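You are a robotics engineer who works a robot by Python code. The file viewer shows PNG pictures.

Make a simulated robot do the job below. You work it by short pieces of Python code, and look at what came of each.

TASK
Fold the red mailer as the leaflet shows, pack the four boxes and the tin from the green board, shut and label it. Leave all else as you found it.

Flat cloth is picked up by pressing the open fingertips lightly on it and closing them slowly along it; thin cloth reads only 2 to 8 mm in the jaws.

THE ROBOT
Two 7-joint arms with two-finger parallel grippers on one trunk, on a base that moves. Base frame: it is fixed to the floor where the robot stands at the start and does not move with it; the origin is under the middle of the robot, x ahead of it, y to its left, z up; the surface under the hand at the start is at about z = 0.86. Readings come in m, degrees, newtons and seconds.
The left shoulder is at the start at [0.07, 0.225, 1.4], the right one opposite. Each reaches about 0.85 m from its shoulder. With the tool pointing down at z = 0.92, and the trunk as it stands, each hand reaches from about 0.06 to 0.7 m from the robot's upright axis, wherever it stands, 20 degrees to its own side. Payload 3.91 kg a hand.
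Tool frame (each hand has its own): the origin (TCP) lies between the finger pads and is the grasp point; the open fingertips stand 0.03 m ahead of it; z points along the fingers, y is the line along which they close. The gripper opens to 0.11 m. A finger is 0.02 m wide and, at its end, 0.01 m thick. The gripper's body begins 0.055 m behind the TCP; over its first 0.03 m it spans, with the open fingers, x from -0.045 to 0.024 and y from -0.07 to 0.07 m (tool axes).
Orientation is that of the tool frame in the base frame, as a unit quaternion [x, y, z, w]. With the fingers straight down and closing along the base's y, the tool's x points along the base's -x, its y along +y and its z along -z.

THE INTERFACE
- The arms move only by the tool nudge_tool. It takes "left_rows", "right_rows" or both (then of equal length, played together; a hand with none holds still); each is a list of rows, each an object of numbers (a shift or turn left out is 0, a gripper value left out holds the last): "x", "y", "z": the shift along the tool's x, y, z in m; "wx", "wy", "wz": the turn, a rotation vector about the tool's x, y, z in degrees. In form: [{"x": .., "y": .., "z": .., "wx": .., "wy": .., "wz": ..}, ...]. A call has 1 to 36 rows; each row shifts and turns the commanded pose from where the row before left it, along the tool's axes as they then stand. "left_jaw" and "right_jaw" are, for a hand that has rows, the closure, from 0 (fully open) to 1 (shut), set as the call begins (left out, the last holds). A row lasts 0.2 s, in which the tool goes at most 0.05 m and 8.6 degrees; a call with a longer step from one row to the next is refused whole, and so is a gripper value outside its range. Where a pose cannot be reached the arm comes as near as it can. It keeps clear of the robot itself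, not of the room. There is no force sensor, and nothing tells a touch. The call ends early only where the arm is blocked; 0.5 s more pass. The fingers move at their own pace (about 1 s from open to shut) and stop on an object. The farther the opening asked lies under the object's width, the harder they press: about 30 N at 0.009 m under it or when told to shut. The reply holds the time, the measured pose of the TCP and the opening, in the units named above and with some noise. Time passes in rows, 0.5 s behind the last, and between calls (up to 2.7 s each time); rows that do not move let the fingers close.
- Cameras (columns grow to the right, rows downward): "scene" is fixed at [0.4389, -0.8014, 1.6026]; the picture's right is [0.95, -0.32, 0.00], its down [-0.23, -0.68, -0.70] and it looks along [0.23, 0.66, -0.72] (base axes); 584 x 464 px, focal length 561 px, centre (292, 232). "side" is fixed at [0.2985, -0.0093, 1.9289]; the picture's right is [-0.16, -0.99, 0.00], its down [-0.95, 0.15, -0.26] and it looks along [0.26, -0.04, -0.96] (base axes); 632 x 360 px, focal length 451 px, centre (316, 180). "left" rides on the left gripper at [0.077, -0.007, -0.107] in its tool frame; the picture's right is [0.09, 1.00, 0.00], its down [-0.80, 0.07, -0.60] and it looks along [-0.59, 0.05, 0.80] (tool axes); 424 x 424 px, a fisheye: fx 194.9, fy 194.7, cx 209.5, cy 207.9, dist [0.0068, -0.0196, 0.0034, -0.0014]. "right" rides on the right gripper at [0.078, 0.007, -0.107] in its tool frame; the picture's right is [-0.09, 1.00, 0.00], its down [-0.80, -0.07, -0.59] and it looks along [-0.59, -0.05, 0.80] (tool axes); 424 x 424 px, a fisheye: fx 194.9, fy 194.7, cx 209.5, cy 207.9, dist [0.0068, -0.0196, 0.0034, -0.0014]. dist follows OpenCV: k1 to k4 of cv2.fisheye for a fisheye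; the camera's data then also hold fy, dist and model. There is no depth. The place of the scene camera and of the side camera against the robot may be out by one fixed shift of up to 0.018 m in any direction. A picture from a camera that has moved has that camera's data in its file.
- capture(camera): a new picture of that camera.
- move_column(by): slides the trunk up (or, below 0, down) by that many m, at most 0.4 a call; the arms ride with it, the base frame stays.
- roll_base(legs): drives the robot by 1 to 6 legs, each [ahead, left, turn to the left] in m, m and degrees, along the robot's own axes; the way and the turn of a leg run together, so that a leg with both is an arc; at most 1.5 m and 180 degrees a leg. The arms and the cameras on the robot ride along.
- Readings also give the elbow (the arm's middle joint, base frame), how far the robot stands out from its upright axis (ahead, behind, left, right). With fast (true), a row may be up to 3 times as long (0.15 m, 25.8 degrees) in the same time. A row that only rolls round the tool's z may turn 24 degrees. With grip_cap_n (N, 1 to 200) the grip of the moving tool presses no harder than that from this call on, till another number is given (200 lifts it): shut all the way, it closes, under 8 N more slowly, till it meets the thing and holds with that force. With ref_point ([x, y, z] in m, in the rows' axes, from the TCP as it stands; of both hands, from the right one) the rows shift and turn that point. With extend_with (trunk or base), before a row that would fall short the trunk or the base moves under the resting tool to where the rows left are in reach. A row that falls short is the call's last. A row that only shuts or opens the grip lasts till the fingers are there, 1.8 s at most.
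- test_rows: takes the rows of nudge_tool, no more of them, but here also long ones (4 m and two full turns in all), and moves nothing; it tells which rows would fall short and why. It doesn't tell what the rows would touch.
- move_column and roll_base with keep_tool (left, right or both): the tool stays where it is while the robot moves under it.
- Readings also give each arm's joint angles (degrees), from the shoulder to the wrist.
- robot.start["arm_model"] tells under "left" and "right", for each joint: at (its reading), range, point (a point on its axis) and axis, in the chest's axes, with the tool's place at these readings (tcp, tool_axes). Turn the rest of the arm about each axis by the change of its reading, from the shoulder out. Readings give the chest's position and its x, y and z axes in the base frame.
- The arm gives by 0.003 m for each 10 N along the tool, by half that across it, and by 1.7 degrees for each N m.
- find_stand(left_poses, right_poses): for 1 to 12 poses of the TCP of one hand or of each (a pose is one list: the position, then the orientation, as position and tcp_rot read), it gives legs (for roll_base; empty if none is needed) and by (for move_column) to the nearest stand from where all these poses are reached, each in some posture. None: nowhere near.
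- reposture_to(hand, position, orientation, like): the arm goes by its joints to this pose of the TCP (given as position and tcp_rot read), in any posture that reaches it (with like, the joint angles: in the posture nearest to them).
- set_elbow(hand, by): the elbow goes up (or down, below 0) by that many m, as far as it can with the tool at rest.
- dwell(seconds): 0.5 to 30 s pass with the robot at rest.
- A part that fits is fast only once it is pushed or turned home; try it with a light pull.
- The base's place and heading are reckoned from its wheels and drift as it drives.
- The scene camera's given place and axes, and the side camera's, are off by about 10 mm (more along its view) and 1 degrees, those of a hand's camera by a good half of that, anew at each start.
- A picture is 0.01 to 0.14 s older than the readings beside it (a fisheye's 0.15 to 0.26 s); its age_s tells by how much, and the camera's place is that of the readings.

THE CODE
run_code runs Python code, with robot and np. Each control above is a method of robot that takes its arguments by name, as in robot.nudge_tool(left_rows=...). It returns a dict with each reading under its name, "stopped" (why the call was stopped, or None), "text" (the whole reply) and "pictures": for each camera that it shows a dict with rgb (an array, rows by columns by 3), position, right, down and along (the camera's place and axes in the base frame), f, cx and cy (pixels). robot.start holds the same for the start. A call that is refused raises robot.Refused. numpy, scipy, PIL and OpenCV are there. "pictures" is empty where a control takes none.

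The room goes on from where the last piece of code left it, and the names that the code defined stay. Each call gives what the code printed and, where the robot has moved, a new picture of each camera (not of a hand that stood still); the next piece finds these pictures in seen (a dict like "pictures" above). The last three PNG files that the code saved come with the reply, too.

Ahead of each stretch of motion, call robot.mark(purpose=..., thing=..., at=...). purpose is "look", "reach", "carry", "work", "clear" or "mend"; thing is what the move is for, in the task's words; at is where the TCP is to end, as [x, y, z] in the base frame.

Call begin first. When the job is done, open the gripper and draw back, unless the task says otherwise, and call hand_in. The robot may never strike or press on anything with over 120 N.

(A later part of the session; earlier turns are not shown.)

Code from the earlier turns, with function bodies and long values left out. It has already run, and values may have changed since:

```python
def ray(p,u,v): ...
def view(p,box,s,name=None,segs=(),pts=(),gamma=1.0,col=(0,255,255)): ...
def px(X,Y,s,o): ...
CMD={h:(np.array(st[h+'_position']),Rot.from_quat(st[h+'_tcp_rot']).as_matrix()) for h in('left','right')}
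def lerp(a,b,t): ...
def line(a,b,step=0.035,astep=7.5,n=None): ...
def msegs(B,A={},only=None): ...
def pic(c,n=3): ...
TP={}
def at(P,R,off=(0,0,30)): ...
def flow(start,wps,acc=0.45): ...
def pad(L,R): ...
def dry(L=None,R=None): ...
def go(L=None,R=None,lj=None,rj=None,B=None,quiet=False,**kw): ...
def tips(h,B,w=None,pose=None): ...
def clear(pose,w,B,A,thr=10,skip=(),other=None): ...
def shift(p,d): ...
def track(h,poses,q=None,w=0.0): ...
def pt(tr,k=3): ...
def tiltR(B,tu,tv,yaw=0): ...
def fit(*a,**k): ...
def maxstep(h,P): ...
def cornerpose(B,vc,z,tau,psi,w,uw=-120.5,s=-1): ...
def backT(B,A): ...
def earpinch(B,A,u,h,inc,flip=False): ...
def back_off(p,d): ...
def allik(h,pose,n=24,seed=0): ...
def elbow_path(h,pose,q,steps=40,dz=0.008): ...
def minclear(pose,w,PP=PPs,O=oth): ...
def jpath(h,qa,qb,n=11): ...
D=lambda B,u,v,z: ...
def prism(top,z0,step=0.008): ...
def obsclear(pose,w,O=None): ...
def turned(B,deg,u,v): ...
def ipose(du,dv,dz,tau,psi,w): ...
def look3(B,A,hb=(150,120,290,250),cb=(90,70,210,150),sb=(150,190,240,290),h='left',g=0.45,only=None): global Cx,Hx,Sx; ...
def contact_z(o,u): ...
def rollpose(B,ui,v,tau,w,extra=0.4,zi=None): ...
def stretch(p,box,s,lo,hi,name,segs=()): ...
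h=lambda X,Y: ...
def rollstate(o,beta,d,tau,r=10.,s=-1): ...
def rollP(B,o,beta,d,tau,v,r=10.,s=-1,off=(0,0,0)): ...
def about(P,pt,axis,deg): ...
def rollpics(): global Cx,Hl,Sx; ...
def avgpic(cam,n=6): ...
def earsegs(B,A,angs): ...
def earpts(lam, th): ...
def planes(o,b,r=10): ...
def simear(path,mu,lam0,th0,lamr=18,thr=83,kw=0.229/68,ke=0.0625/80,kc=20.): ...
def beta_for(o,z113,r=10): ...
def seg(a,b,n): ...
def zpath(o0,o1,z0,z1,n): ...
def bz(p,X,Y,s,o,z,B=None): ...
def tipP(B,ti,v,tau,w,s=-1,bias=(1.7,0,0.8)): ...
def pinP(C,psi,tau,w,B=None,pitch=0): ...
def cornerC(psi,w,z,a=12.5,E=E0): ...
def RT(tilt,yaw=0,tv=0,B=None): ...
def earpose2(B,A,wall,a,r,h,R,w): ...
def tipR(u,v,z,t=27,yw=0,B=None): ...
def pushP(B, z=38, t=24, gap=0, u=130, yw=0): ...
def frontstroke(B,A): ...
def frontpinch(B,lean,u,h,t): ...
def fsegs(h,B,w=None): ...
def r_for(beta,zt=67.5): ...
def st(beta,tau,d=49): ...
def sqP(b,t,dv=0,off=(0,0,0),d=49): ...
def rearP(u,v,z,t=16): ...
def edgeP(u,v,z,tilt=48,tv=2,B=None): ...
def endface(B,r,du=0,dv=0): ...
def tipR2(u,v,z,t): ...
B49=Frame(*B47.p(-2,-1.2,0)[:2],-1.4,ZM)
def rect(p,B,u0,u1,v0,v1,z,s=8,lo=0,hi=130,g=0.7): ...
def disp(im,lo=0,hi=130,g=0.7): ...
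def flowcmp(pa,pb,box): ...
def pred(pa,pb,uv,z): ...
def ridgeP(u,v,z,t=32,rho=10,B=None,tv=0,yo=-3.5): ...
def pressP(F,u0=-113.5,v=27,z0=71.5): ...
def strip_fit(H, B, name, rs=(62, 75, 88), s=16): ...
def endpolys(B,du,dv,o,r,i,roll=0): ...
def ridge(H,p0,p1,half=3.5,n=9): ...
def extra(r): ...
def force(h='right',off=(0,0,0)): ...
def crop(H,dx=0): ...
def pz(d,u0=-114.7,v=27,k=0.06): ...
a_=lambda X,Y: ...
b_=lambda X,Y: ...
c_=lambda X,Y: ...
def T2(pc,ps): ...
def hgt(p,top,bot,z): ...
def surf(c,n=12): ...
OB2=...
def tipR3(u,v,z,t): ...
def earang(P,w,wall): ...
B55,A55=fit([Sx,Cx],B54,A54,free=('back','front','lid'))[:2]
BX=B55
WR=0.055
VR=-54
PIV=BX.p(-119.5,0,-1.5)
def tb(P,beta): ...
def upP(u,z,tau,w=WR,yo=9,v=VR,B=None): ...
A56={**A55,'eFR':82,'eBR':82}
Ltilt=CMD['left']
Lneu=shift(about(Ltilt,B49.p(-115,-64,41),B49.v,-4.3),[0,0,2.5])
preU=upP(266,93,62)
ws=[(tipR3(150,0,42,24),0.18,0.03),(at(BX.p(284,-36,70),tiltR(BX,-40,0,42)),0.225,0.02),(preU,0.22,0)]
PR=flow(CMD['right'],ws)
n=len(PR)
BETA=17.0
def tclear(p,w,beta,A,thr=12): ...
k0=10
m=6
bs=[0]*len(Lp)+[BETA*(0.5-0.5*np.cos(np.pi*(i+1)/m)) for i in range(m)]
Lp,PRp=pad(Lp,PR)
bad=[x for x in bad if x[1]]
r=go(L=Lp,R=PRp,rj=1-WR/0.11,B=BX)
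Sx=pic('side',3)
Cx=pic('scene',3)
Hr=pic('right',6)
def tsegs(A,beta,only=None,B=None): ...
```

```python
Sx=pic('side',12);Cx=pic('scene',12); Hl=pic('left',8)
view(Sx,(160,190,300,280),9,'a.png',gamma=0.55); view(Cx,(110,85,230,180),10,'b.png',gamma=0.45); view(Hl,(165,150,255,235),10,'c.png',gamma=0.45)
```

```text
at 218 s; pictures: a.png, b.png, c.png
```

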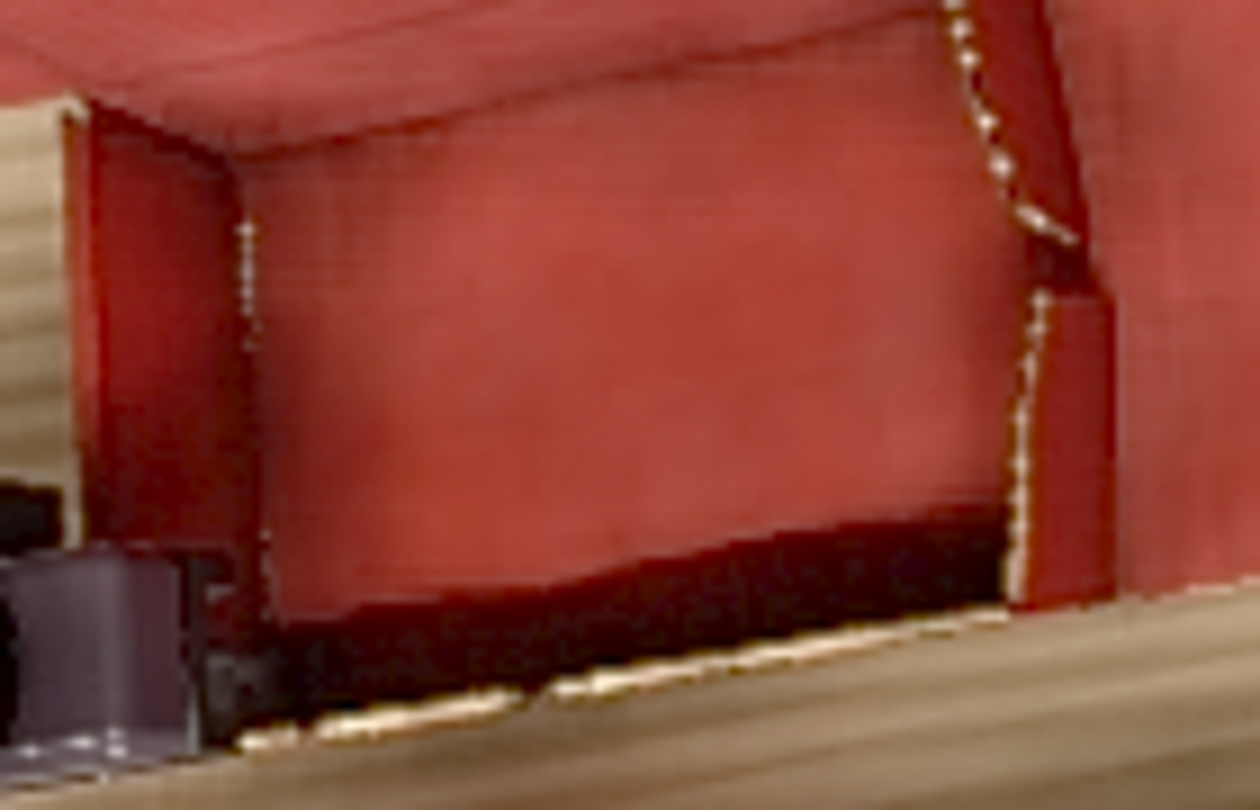

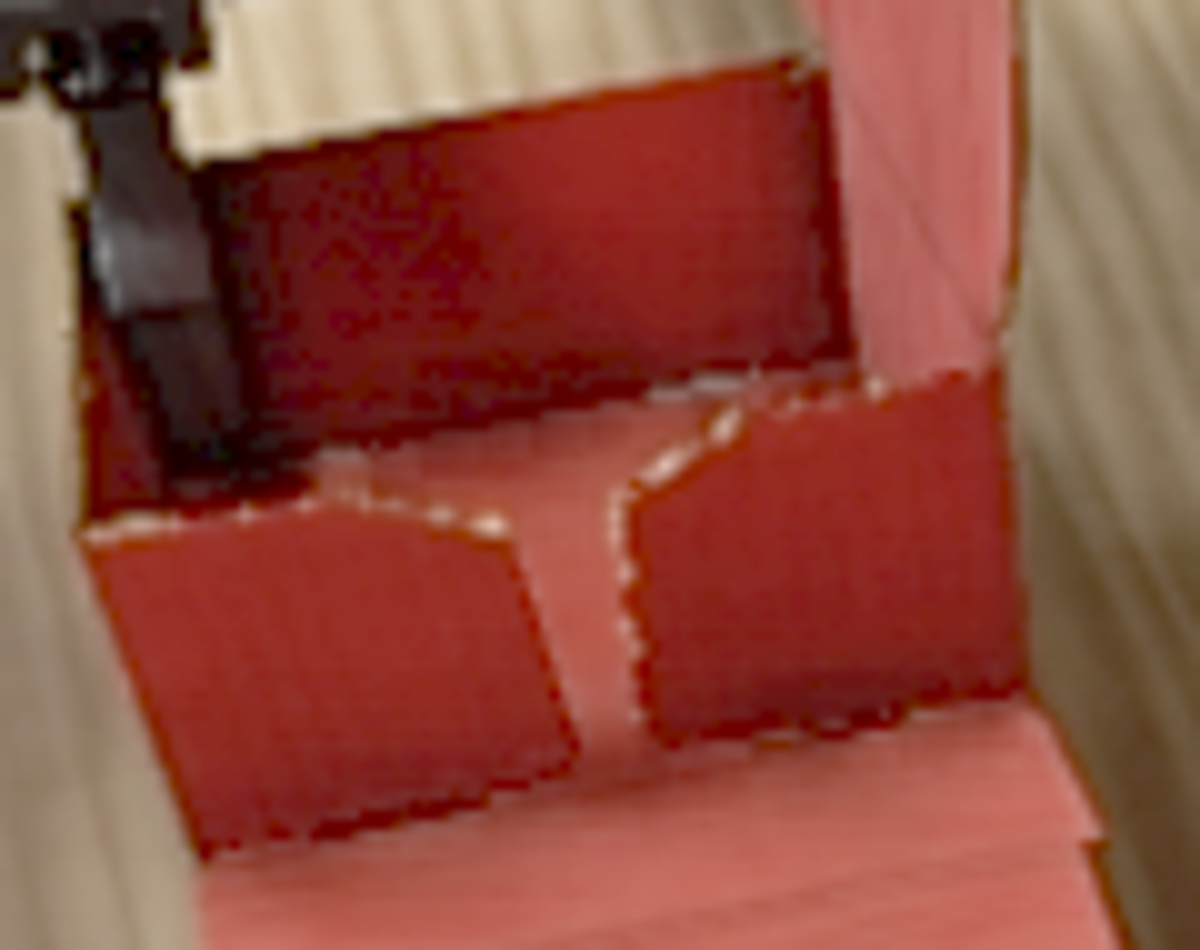

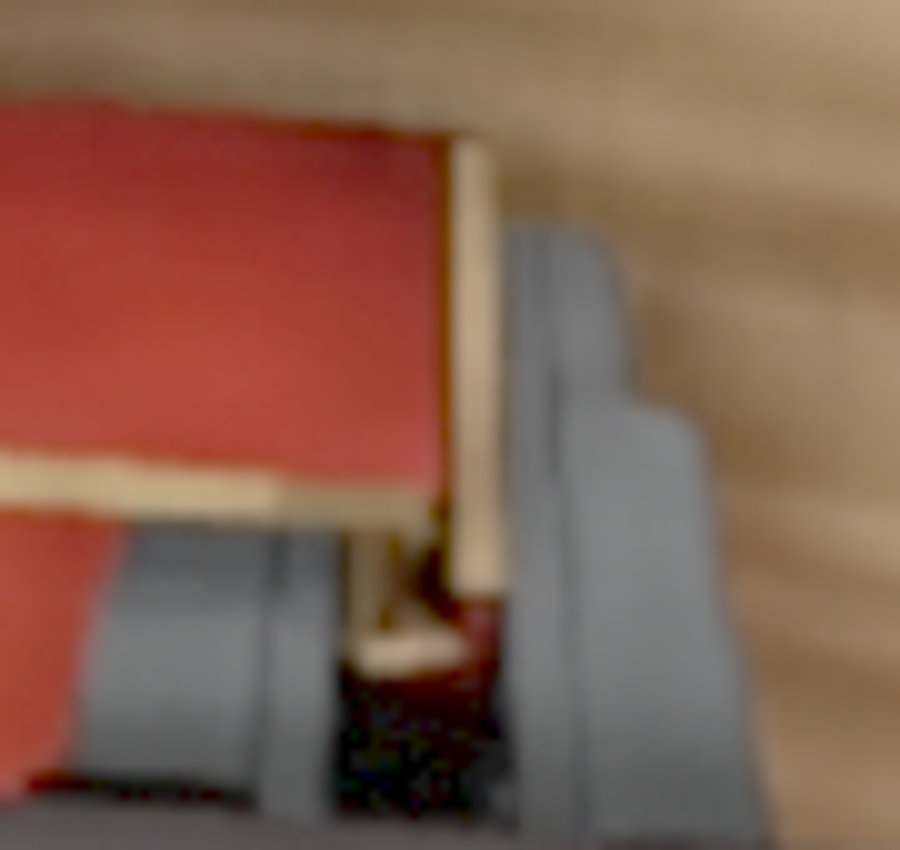

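```python
RHO=126.
def raiseP(beta,o,tau=62,rho=RHO,v=-55):
    O=np.radians(o); q=BX.inv(tb((BX.p(118+rho*np.cos(O)+1.5*np.sin(O),0,rho*np.sin(O)-1.5*np.cos(O)),np.eye(3)),beta)[0]); return upP(q[0],q[2],tau,v=v)
seq=[(17,None,(256,93)),(17,None,(240,94)),(16,None,(229,99)),(13.5,10,None),(10,22,None),(6,34,None),(2,45,None),(-1,54,None),(-3,60,None),(-4.3,63,None)]
PR=[];Lp=[]
for b,o,q in seq:
    PR.append(upP(*q,62,v=-55) if q else raiseP(max(b,0),o))
    Lp.append(tb(Lneu,b) if b>=0 else lerp(Lneu,shift(Ltilt,[0,0,0.5]),-b/4.3))
for p,(b,o,q) in zip(PR,seq): print(b,o,tips('right',BX,WR,p).round(0)[[0,6]].tolist(),{k:x for k,x in tclear(p,WR,max(b,0),{**A56,'oR':o or 0},8).items() if 'table' not in k},obsclear(p,WR,OB2))
print(maxstep('right',PR),maxstep('left',Lp),dry(L=Lp,R=PR))
robot.mark(purpose='work',thing='right outer wall of the red mailer',at=PR[-1][0].round(4).tolist())
r=go(L=Lp,R=PR,B=BX); extra(r)
Sx=pic('side',3);Cx=pic('scene',3);Hr=pic('right',6)
A57={**A56,'oR':63,'eFR':86,'eBR':86}
view(Hr,(60,40,360,260),4.2,'a.png',msegs(BX,A57,['iR','oR','rR','front','base']),gamma=0.55)
view(Sx,(110,120,380,300),4.7,'b.png',msegs(BX,A57),gamma=0.6); view(Cx,(90,0,290,270),4.5,'c.png',msegs(BX,A57),gamma=0.6)
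```

```text
17 None [[290.0, -45.0, 29.0], [256.0, -45.0, 93.0]] {} (17, 'body')
17 None [[274.0, -45.0, 30.0], [240.0, -45.0, 94.0]] {} (18, 'body')
16 None [[263.0, -45.0, 35.0], [229.0, -45.0, 99.0]] {'tip/iR': -3.0, 'fing/iR': 3.4} (23, 'body')
13.5 10 [[262.0, -45.0, 40.0], [227.0, -45.0, 104.0]] {'tip/iR': 0.1, 'fing/iR': 3.9} (29, 'body')
10 22 [[256.0, -45.0, 42.0], [222.0, -45.0, 107.0]] {'tip/iR': 1.5, 'fing/iR': 4.1} (31, 'body')
6 34 [[248.0, -45.0, 40.0], [214.0, -45.0, 105.0]] {'tip/iR': 1.5, 'fing/iR': 4.7} (31, 'body')
2 45 [[239.0, -45.0, 35.0], [205.0, -45.0, 99.0]] {'tip/iR': 1.5, 'fing/iR': 5.9} (31, 'body')
-1 54 [[228.0, -45.0, 37.0], [193.0, -45.0, 101.0]] {'tip/iR': 1.5, 'fing/iR': 7.7} (38, 'body')
-3 60 [[217.0, -45.0, 44.0], [182.0, -45.0, 108.0]] {'tip/iR': 1.5} (47, 'body')
-4.3 63 [[211.0, -45.0, 47.0], [177.0, -45.0, 112.0]] {'tip/iR': 1.5} (52, 'body')
(np.float64(0.016), np.float64(0.0)) (np.float64(0.003), np.float64(4.0)) every row is in reach
left pos [0.4253 0.2629 0.9047] ('box', [-112.9, -67.6, 43.7]) err [ 3.2 -0.3  2.4] rot [ 0.  -2.7 -0.2] w 0.0093 q [78.3, 32.5, -105.2, 105.0, -73.1, -15.6, 160.0]
right pos [ 0.4292 -0.0688  0.9545] ('box', [218.5, -54.1, 93.5]) err [-1.7  0.9  0.1] rot [-0.  -0.2  0. ] w 0.0545 q [37.8, 74.8, -69.1, 99.2, -38.8, 41.5, 114.9]
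t 220.6 chest [0.0352, 0.1491, 1.3199] base [0.0292, 0.1535, -0.1]
at 221 s; pictures: scene, right, left, side, a.png, b.png, c.png
```

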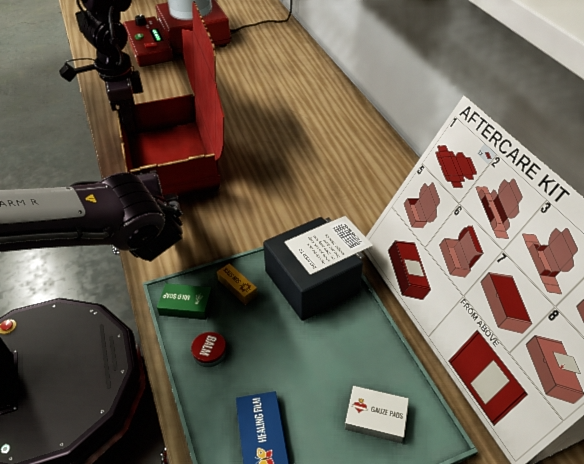

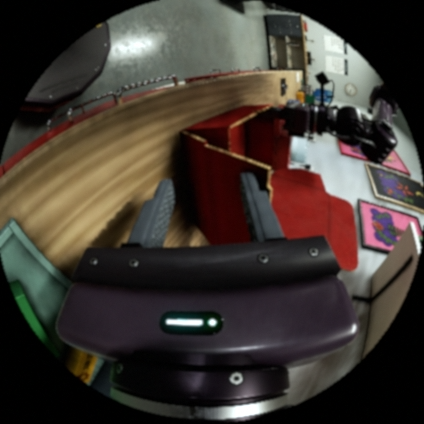

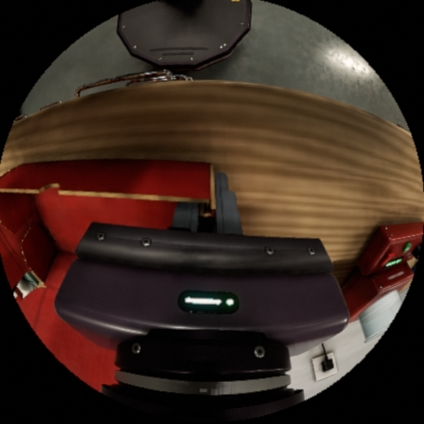

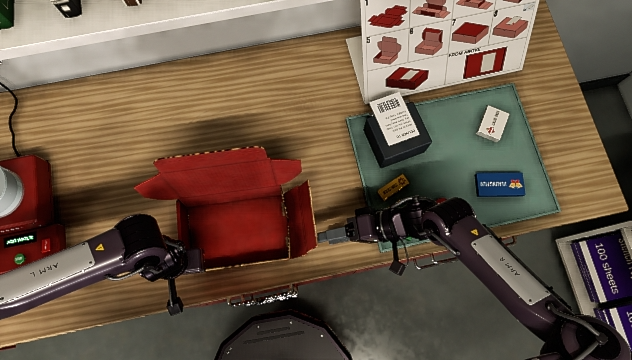

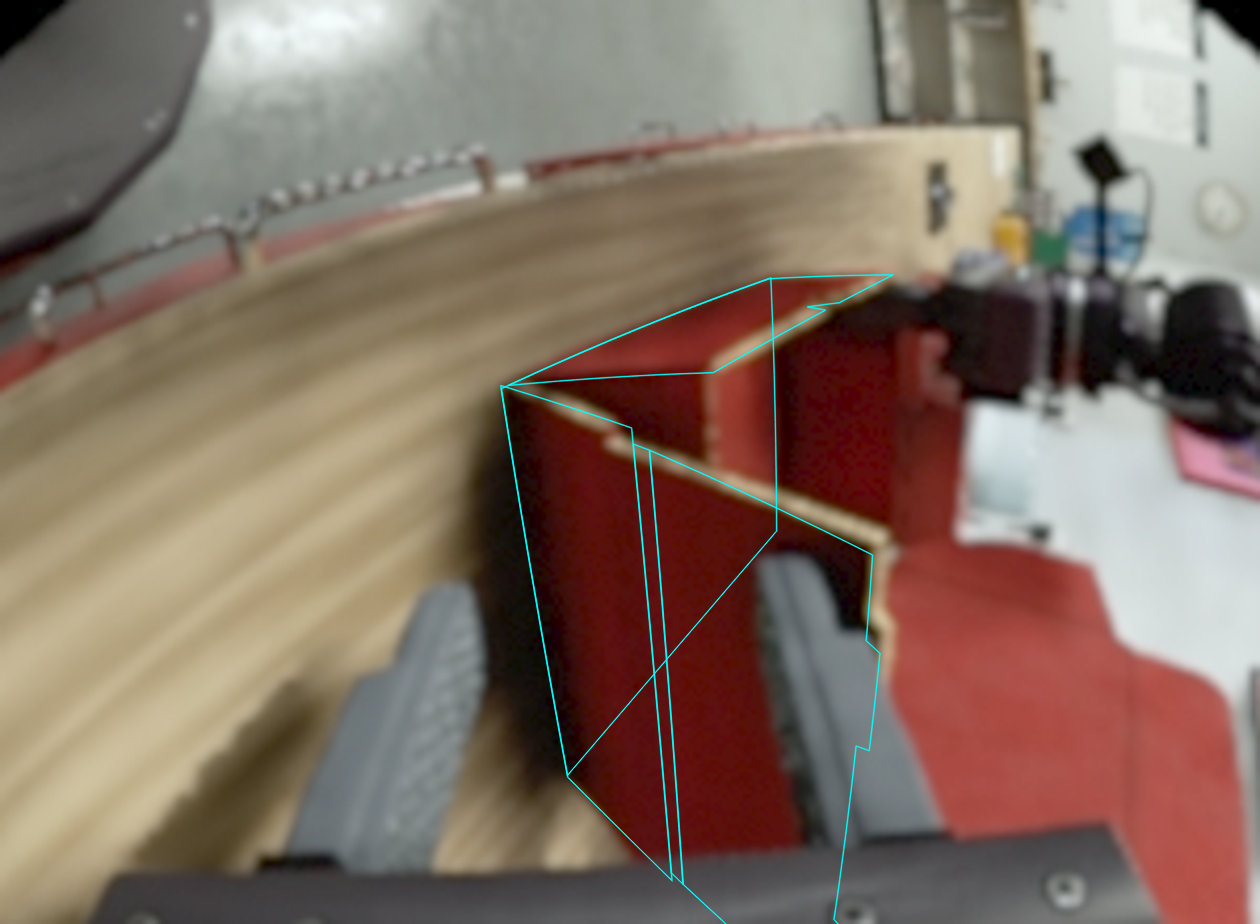

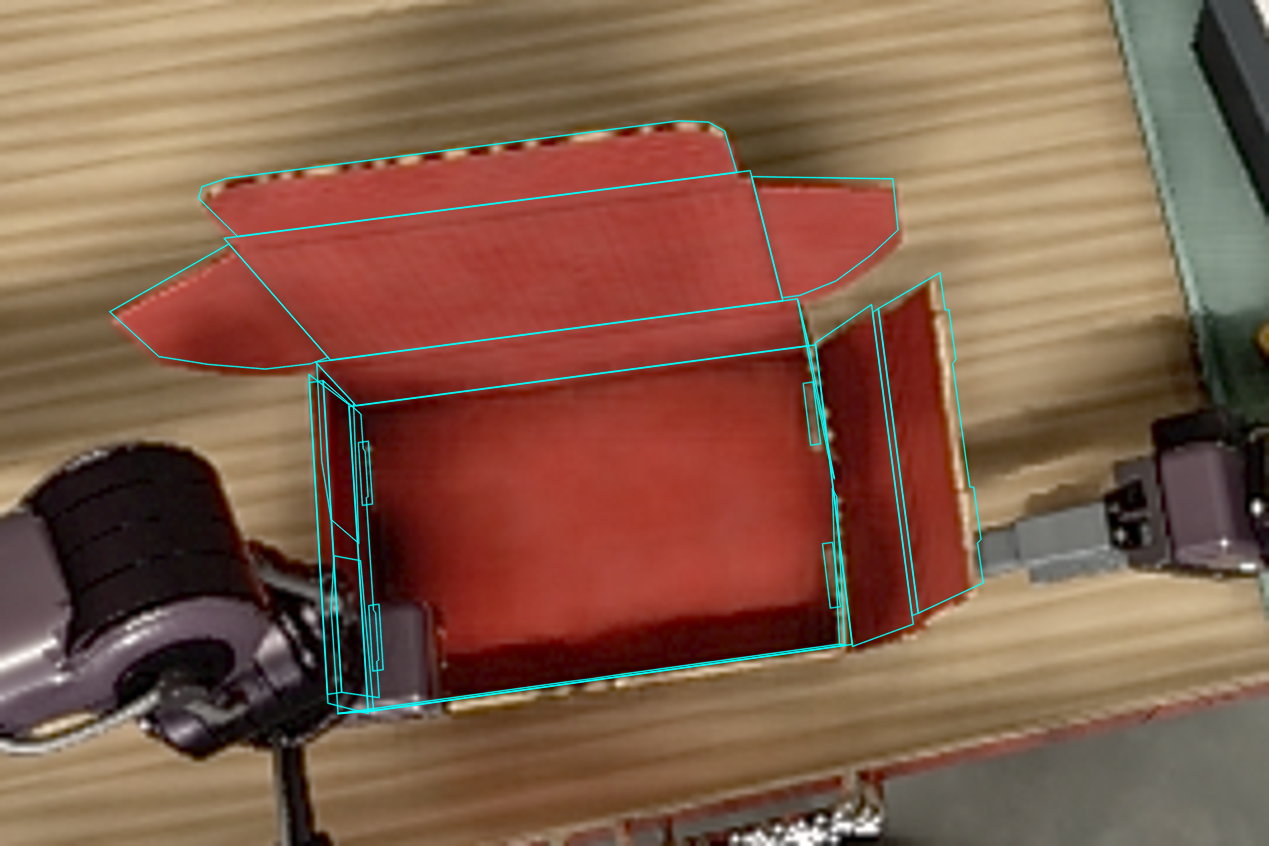

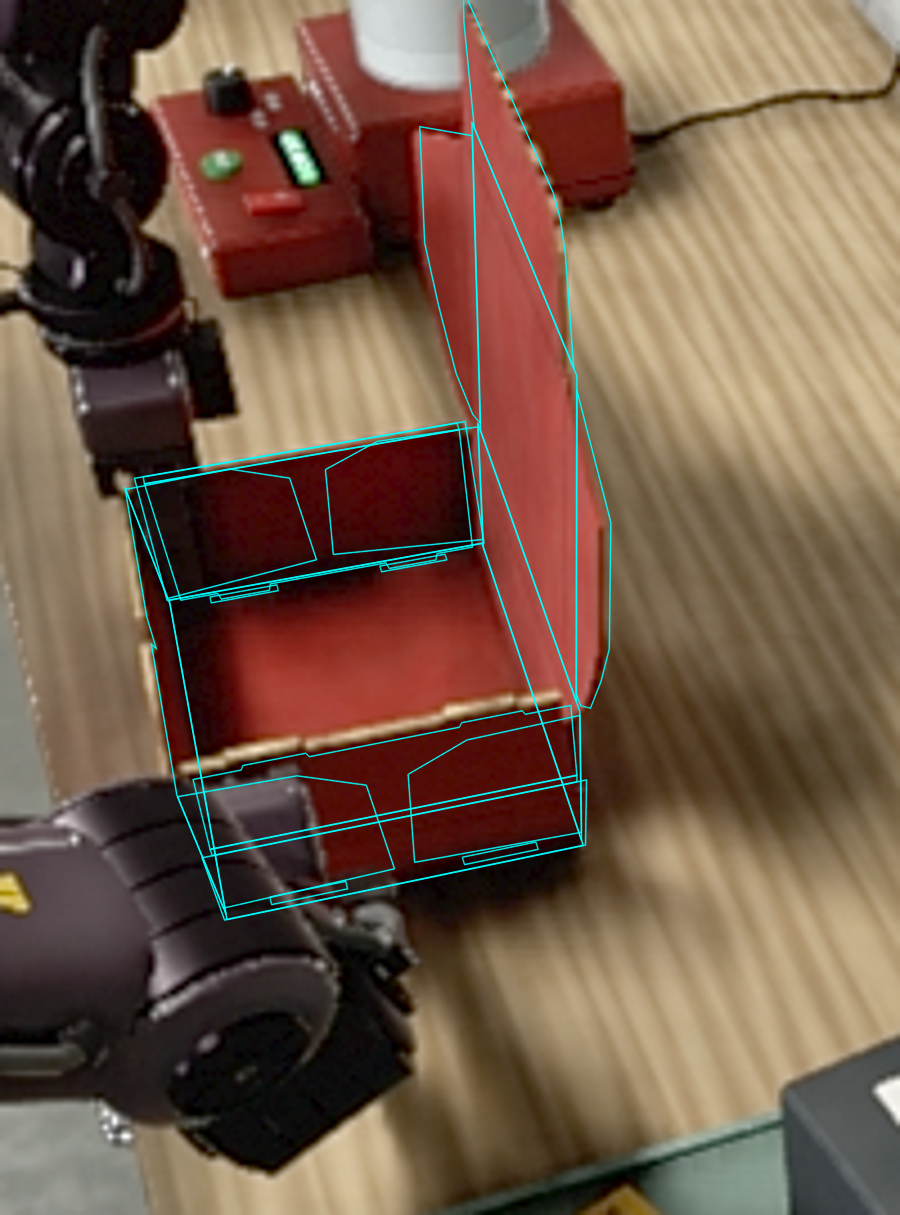

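```python
B57,A57=fit([Sx,Cx],BX,{**A57,'oR':58,'rR':6,'iR':6},free=('oR','iR','back','front','lid'))[:2]
print(B57.inv(TP['left'][0]))
# end-face points in the hand camera
def onv(p,X,Y,s,o,v,B):
    d=ray(p,*px(X,Y,s,o)); t=(v/1000-(p['position']-B.o)@B.v)/(d@B.v); return B.inv(p['position']+t*d).round(1)
print(onv(Hr,612,425,4.2,(60,40),-77,B57),onv(Hr,608,440,4.2,(60,40),-73,B57),onv(Hr,888,540,4.2,(60,40),-70.5,B57),onv(Hr,714,368,4.2,(60,40),-82,B57))
view(Hr,(150,110,300,220),8,'a.png',msegs(B57,A57,['iR','oR','rR','front']),gamma=0.55)
print(tips('right',B57).round(1)[[0,2,4,6]])
```

```text
fit [488.31 146.77  -1.34] {'oR': np.float64(37.6), 'iR': np.float64(65.7), 'back': np.float64(86.2), 'front': np.float64(85.2), 'lid': np.float64(-2.7)} n [319, 204] med 0.78
[-114.57958924  -65.65941504   43.6911641 ]
[147.9 -77.   56.3] [147.5 -73.   54.6] [173.9 -70.5 126.6] [110.7 -82.   66.3]
[[207.6 -44.1  47.4]
 [203.3 -44.   55.3]
 [177.6 -43.9 103.4]
 [173.3 -43.8 111.3]]
at 221 s; pictures: a.png
```

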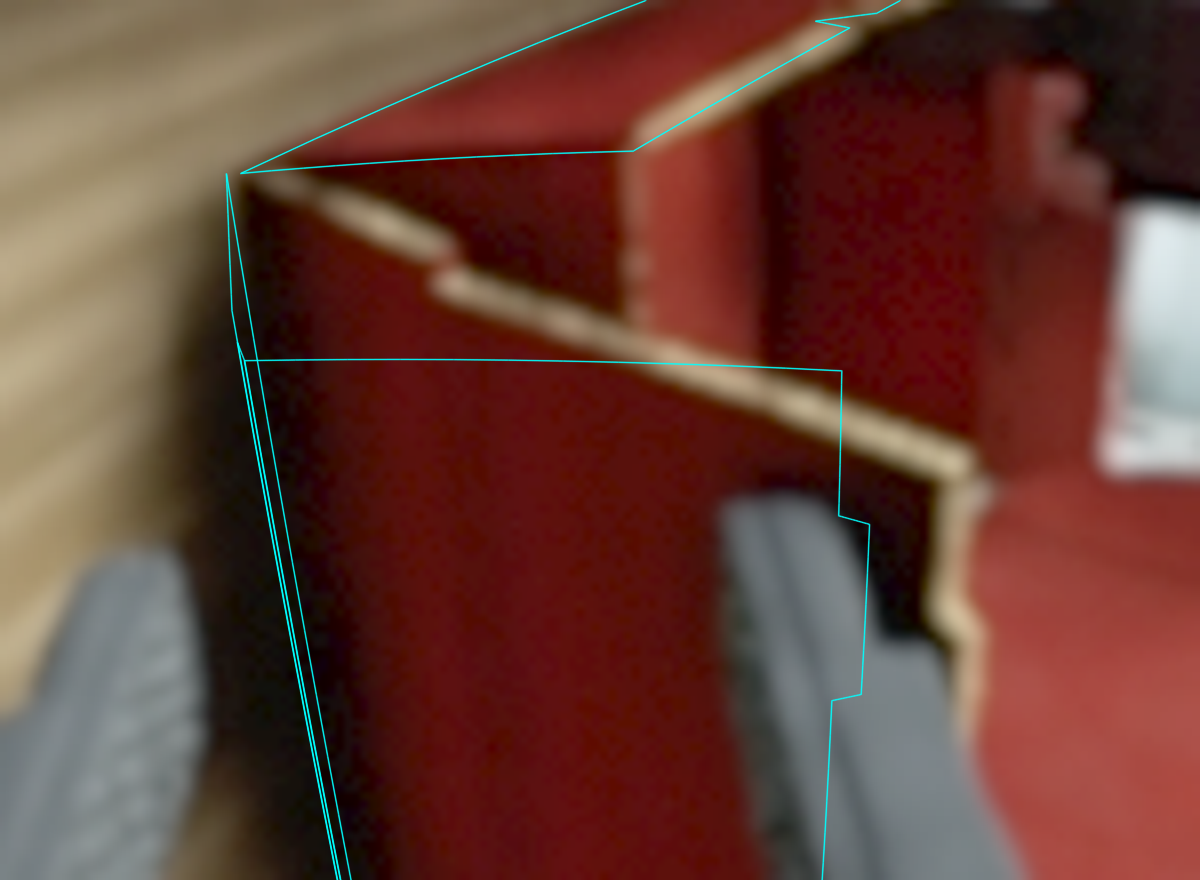

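```python
BX=B57; WR=0.066
def kp(u,z,tau,yo,w=None): return upP(u,z,tau,w=w or WR,yo=yo,v=-55,B=BX)
K=[kp(142,123,60,9),kp(105.6,125.6,57,9),kp(89,122.8,50,9),kp(79.7,110,43,0),kp(67.7,100.4,36,0),kp(59.5,87,26,0),kp(56.2,71.6,19,0)]
PR=flow(CMD['right'],[(k,s,0.008) for k,s in zip(K,(0.11,0.11,0.1,0.09,0.09,0.09,0.08))])
A58={**A56,'oR':90,'eFR':90,'eBR':90,'back':86,'front':86,'lid':-2}
for p in PR: print(tips('right',BX,WR,p).round(0)[[2,4]][:,[0,2]].tolist(),{k:x for k,x in clear(p,WR,BX,{**A58,'rR':90,'iR':90},9,other=(CMD['left'],0.009)).items()})
print(len(PR),maxstep('right',PR),dry(R=PR)); pt(track('right',PR),4)
```

```text
[[193.0, 54.0], [161.0, 112.0]] {}
[[174.0, 59.0], [141.0, 116.0]] {}
[[155.0, 62.0], [119.0, 117.0]] {}
[[143.0, 64.0], [105.0, 117.0]] {}
[[139.0, 65.0], [98.0, 116.0]] {}
[[135.0, 65.0], [91.0, 114.0]] {}
[[131.0, 65.0], [84.0, 112.0]] {}
[[127.0, 64.0], [78.0, 109.0]] {}
[[124.0, 63.0], [73.0, 104.0]] {'tip/oR': 6.0, 'tip/rR': 8.1}
[[121.0, 62.0], [68.0, 100.0]] {'tip/eFR': 8.0, 'tip/oR': 3.4, 'tip/rR': 6.7}
[[120.0, 60.0], [65.0, 96.0]] {'tip/eFR': 6.6, 'tip/oR': 2.7, 'tip/rR': 6.5, 'tip/iR': 9.0}
[[120.0, 59.0], [62.0, 92.0]] {'tip/eFR': 5.6, 'tip/oR': 1.7, 'tip/rR': 6.1, 'tip/iR': 8.2}
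[[119.0, 58.0], [60.0, 88.0]] {'tip/eFR': 4.6, 'tip/oR': 1.3, 'tip/rR': 5.5, 'tip/iR': 7.6}
[[119.0, 56.0], [58.0, 82.0]] {'tip/eFR': 4.6, 'tip/oR': 0.9, 'tip/rR': 5.9, 'tip/iR': 7.3}
[[119.0, 53.0], [57.0, 76.0]] {'tip/eFR': 4.2, 'tip/oR': 0.9, 'tip/rR': 6.4, 'tip/iR': 7.3}
[[119.0, 50.0], [56.0, 72.0]] {'tip/eFR': 4.4, 'tip/oR': 0.7, 'fing/oR': 8.1, 'tip/rR': 6.6, 'fing/rR': 8.1, 'tip/iR': 7.1}
16 (np.float64(0.021), np.float64(3.4)) every row is in reach
   [38, 73, -69, 101, -39, 38, 117] 0.0 0.0
   [43, 68, -68, 110, -44, 20, 126] 0.0 0.0
   [49, 62, -69, 113, -54, 5, 133] 0.0 0.0
   [55, 53, -72, 113, -65, -7, 141] 0.0 0.0
   [58, 47, -75, 111, -72, -13, 147] 0.0 0.0
at 221 s; pictures: scene, side
```

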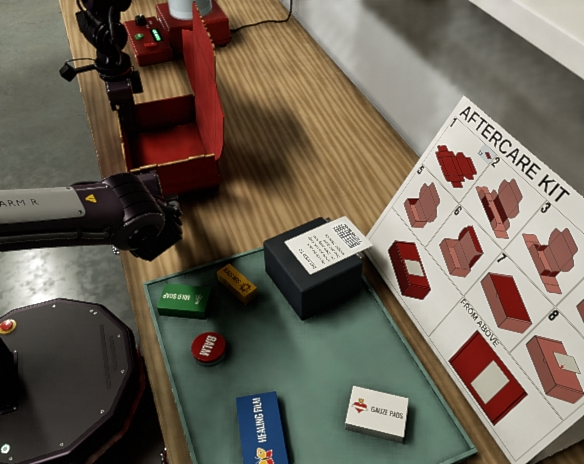

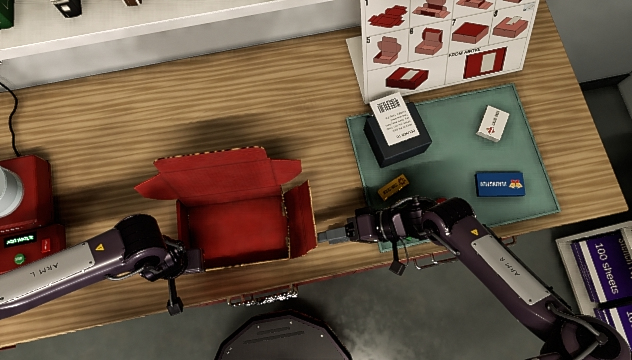

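```python
robot.mark(purpose='work',thing='right inner wall of the red mailer',at=PR[12][0].round(4).tolist())
r=go(R=PR[:13],rj=1-WR/0.11,B=BX); extra(r)
Sx=pic('side',3);Cx=pic('scene',3);Hr=pic('right',10)
A59={**A58,'rR':64,'iR':11}
print(tips('right',BX).round(1)[[2,4]])
view(Hr,(130,110,290,240),7.5,'a.png',msegs(BX,A59,['iR','oR','rR','front']),gamma=0.5)
view(Hr,(130,110,290,240),7.5,'b.png',[],gamma=0.5); view(Sx,(130,130,370,300),5,'c.png',msegs(BX,A59),gamma=0.6)
```

```text
left pos [0.4251 0.2631 0.9044] ('box', [-114.8, -65.9, 43.4]) err [ 3.  -0.5  2.1] rot [-0.  -2.7 -0.1] w 0.0093 q [78.4, 32.4, -105.3, 105.1, -73.1, -15.7, 160.2]
right pos [0.4316 0.0449 0.9611] ('box', [103.1, -54.4, 100.1]) err [0.1 0.6 0.2] rot [ 0.1  0.3 -0.4] w 0.0667 q [53.1, 54.3, -69.8, 114.1, -65.8, -7.3, 141.0]
t 223.4 chest [0.0358, 0.1507, 1.3196] base [0.0292, 0.1534, -0.1]
[[119.3 -44.4  58.2]
 [ 59.9 -44.1  88.5]]
at 223 s; pictures: scene, right, side, a.png, b.png, c.png
```

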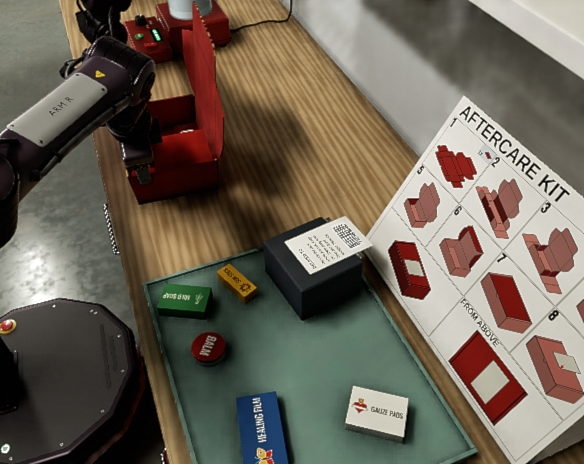

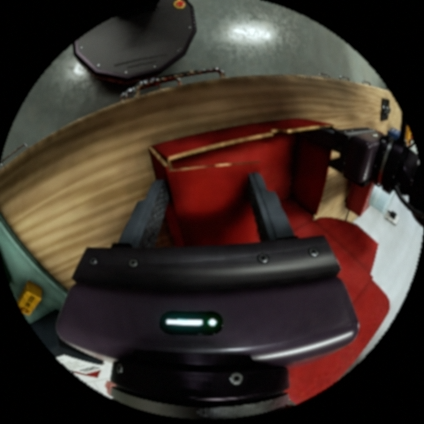

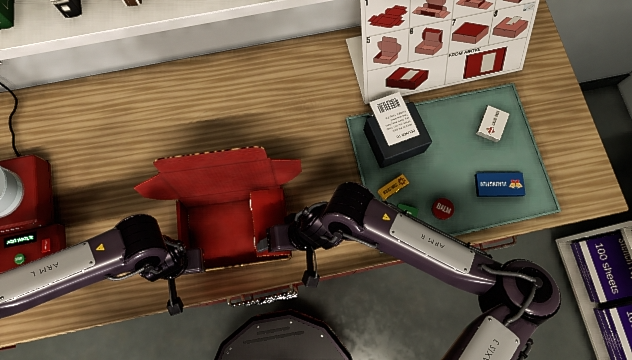

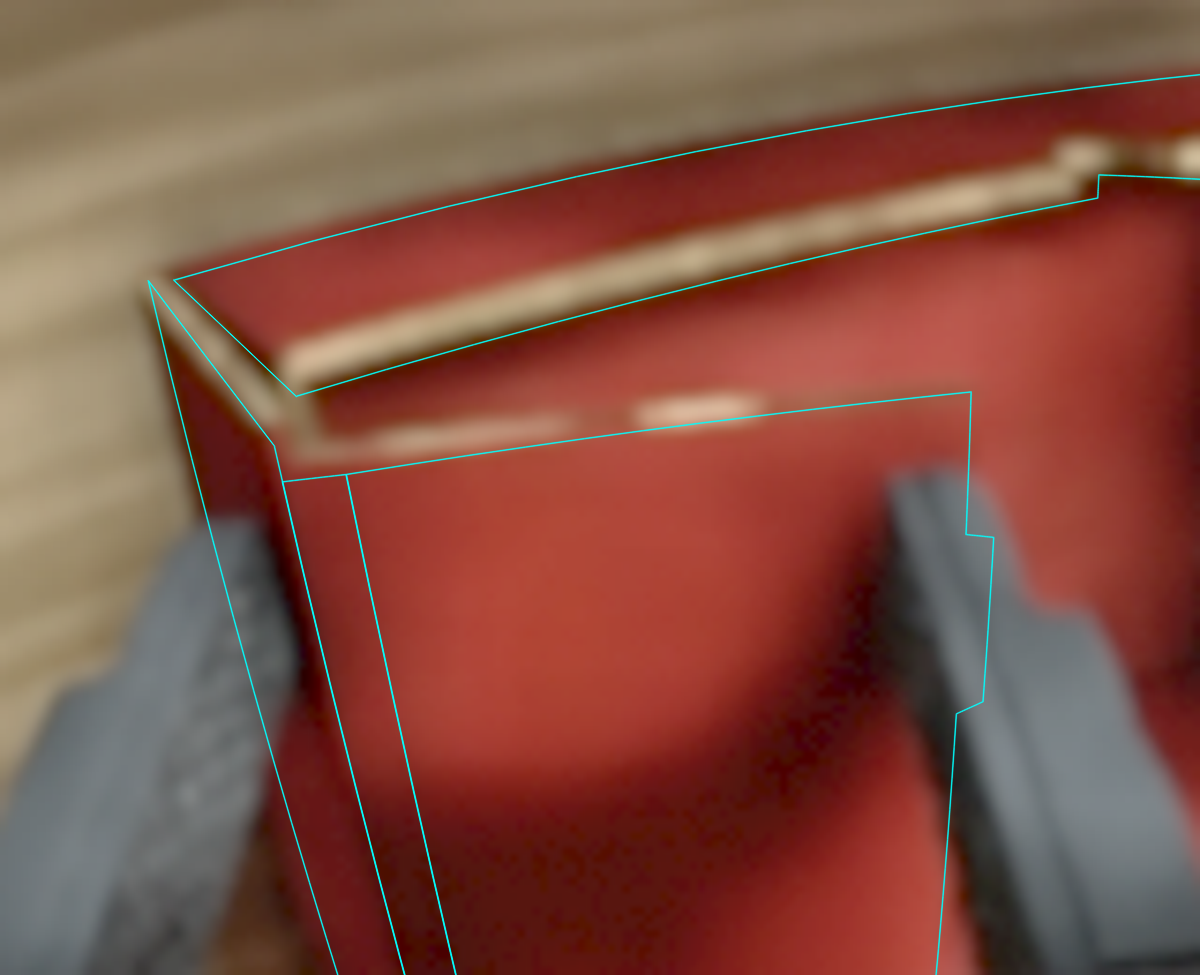

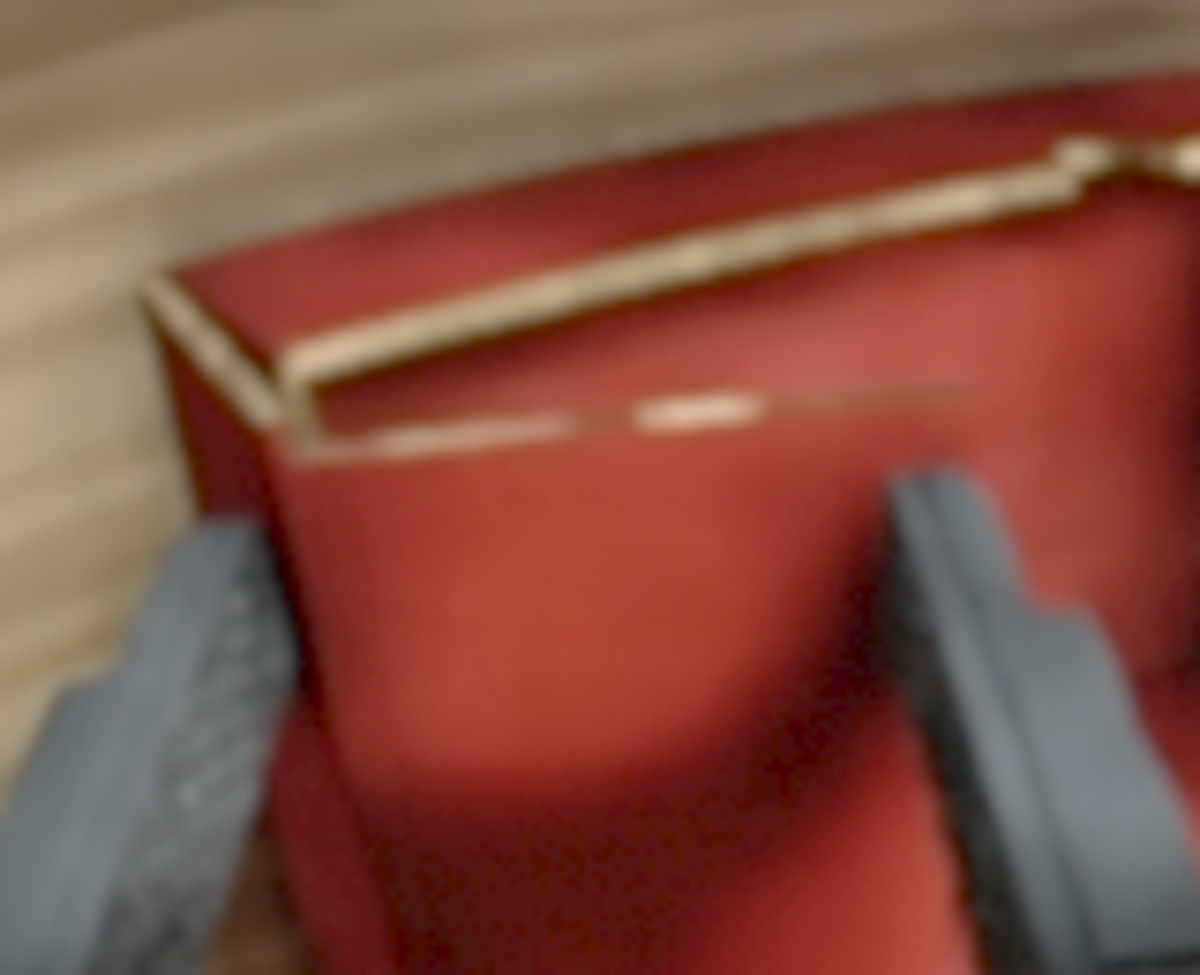

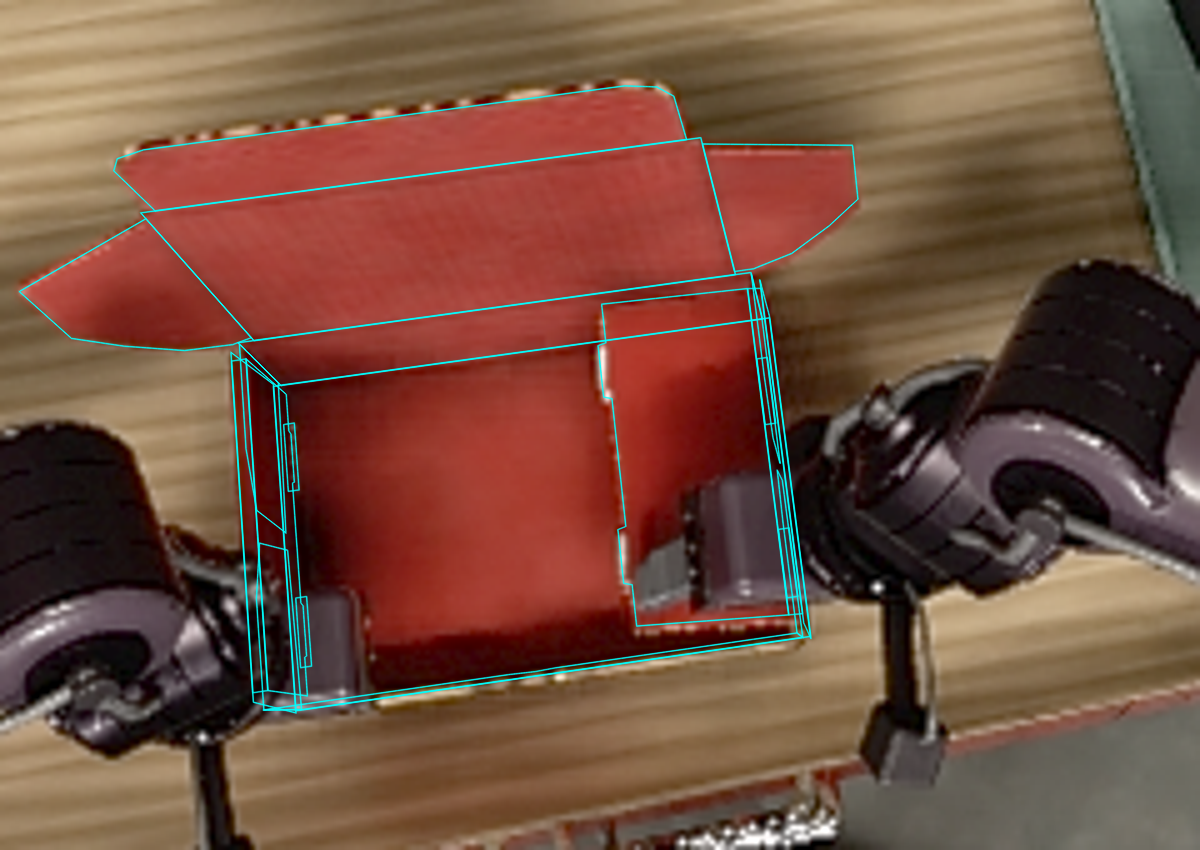

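```python
def rollR(phi,d,tau,r=None,v=-55,uo=119.2):
    r=min(90,phi-10) if r is None else r; f=np.radians(phi); t=np.radians(tau)
    c2=np.array([118-6.5*np.sin(np.radians(r)),68.5+6.5*np.cos(np.radians(r))]); q=c2+d*np.array([-np.sin(f),np.cos(f)])+1.5*np.array([np.cos(f),np.sin(f)])
    w=(uo-q[0])/np.cos(t) if tau>=0 else (uo-q[0])*np.cos(t)-(69-q[1])*np.sin(t)
    return upP(q[0],q[1],tau,w=w/1000,yo=0,v=v,B=BX),w
S1=[rollR(*a) for a in((88,53.5,16),(99,53.5,9),(110,55,4))]
S2=[rollR(*a) for a in((118,55,3),(127,55,2),(136,55,1),(144,55,0),(151,55,-1),(157,55,-2),(161,55,-2.5))]
S3=[rollR(*a) for a in((166,55,-3,88),(171,55,-3.6,81),(176,55,-4.3,78),(180,55,-5,82))]
for p,w in S1+S2+S3: print(round(w,1),BX.inv(p[0]).round(1).tolist(),tips('right',BX,w/1000,p).round(1)[[2,4]][:,[0,2]].tolist())
P1=flow(CMD['right'],[(p,0.09,0.005) for p,w in S1])
allP=P1+[p for p,w in S2+S3]
print(len(P1),maxstep('right',allP),dry(R=allP)); pt(track('right',allP),3)
```

```text
63.4 [97.0, -55.0, 93.3] [[119.2, 55.7], [58.2, 73.2]]
61.5 [93.5, -55.0, 86.5] [[119.2, 52.1], [58.4, 61.7]]
60.0 [91.3, -55.0, 78.9] [[119.2, 46.9], [59.3, 51.1]]
57.0 [92.3, -55.0, 72.5] [[119.2, 41.0], [62.2, 44.0]]
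52.6 [94.0, -55.0, 65.7] [[119.2, 34.8], [66.7, 36.6]]
47.0 [96.2, -55.0, 59.6] [[119.2, 29.2], [72.2, 30.0]]
41.2 [98.6, -55.0, 54.9] [[119.2, 24.9], [78.0, 24.9]]
36.5 [101.3, -55.0, 51.4] [[120.0, 21.8], [83.5, 21.1]]
32.3 [103.7, -55.0, 49.0] [[120.9, 19.6], [88.6, 18.5]]
29.3 [105.5, -55.0, 47.6] [[121.4, 18.3], [92.2, 17.0]]
25.2 [107.8, -55.0, 46.3] [[121.9, 17.0], [96.7, 15.7]]
21.0 [110.1, -55.0, 46.0] [[122.5, 16.7], [101.5, 15.4]]
16.9 [112.5, -55.0, 45.6] [[123.2, 16.4], [106.3, 15.1]]
13.9 [114.4, -55.0, 44.9] [[123.9, 15.6], [110.1, 14.4]]
8 (np.float64(0.007), np.float64(3.0)) every row is in reach
   [54, 51, -71, 113, -69, -10, 143] 0.0 0.0
   [59, 44, -74, 110, -77, -16, 150] 0.0 0.0
   [63, 37, -80, 106, -83, -20, 157] 0.0 0.0
   [66, 33, -86, 103, -83, -21, 159] 0.0 0.0
   [66, 32, -89, 101, -83, -22, 159] 0.0 0.0
   [68, 31, -91, 100, -83, -22, 160] 0.0 0.0
   [70, 31, -94, 100, -83, -21, 161] 0.0 0.0
   [70, 31, -94, 100, -83, -21, 161] 0.0 0.0
at 223 s; pictures: scene, side
```

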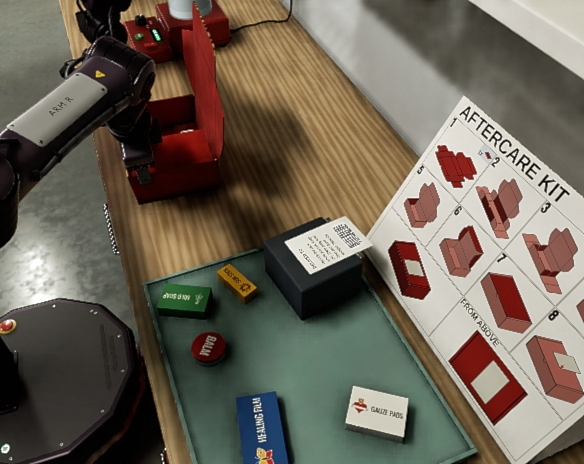

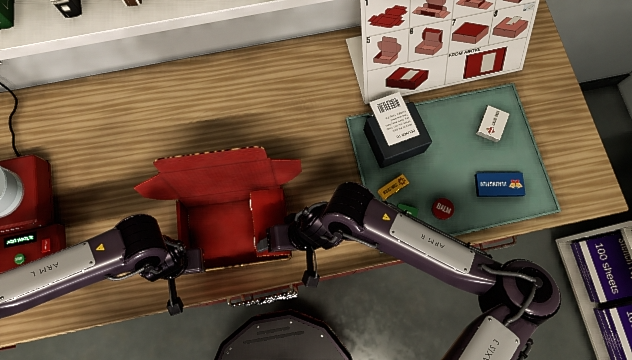

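```python
robot.mark(purpose='work',thing='right inner wall of the red mailer',at=P1[-1][0].round(4).tolist())
r=go(R=P1,rj=1-0.061/0.11,B=BX); extra(r)
Sx=pic('side',3);Hr=pic('right',10)
A60={**A58,'rR':90,'iR':20}
print(tips('right',BX).round(1)[[2,4]])
view(Hr,(130,130,290,250),7.5,'a.png',msegs(BX,A60,['iR','oR','rR','front']),gamma=0.5)
view(Hr,(140,160,210,230),14,'b.png',[],gamma=0.5); view(Sx,(130,130,370,300),5,'c.png',msegs(BX,A60),gamma=0.6)
```

```text
left pos [0.4251 0.2635 0.9044] ('box', [-115.3, -65.9, 43.4]) err [ 2.5 -0.5  2.1] rot [ 0.  -2.7 -0.1] w 0.0093 q [78.5, 32.4, -105.1, 105.3, -73.4, -15.6, 160.4]
right pos [0.4313 0.057  0.9408] ('box', [91.1, -54.9, 79.8]) err [-0.2  0.1  0.8] rot [ 0.1 -0.1 -0.1] w 0.0616 q [70.9, 35.4, -89.0, 107.3, -80.9, -16.9, 161.0]
t 225.4 chest [0.0361, 0.1507, 1.3172] base [0.0292, 0.1535, -0.1]
[[119.8 -45.   47.7]
 [ 58.4 -44.8  51.9]]
at 225 s; pictures: scene, right, side, a.png, b.png, c.png
```

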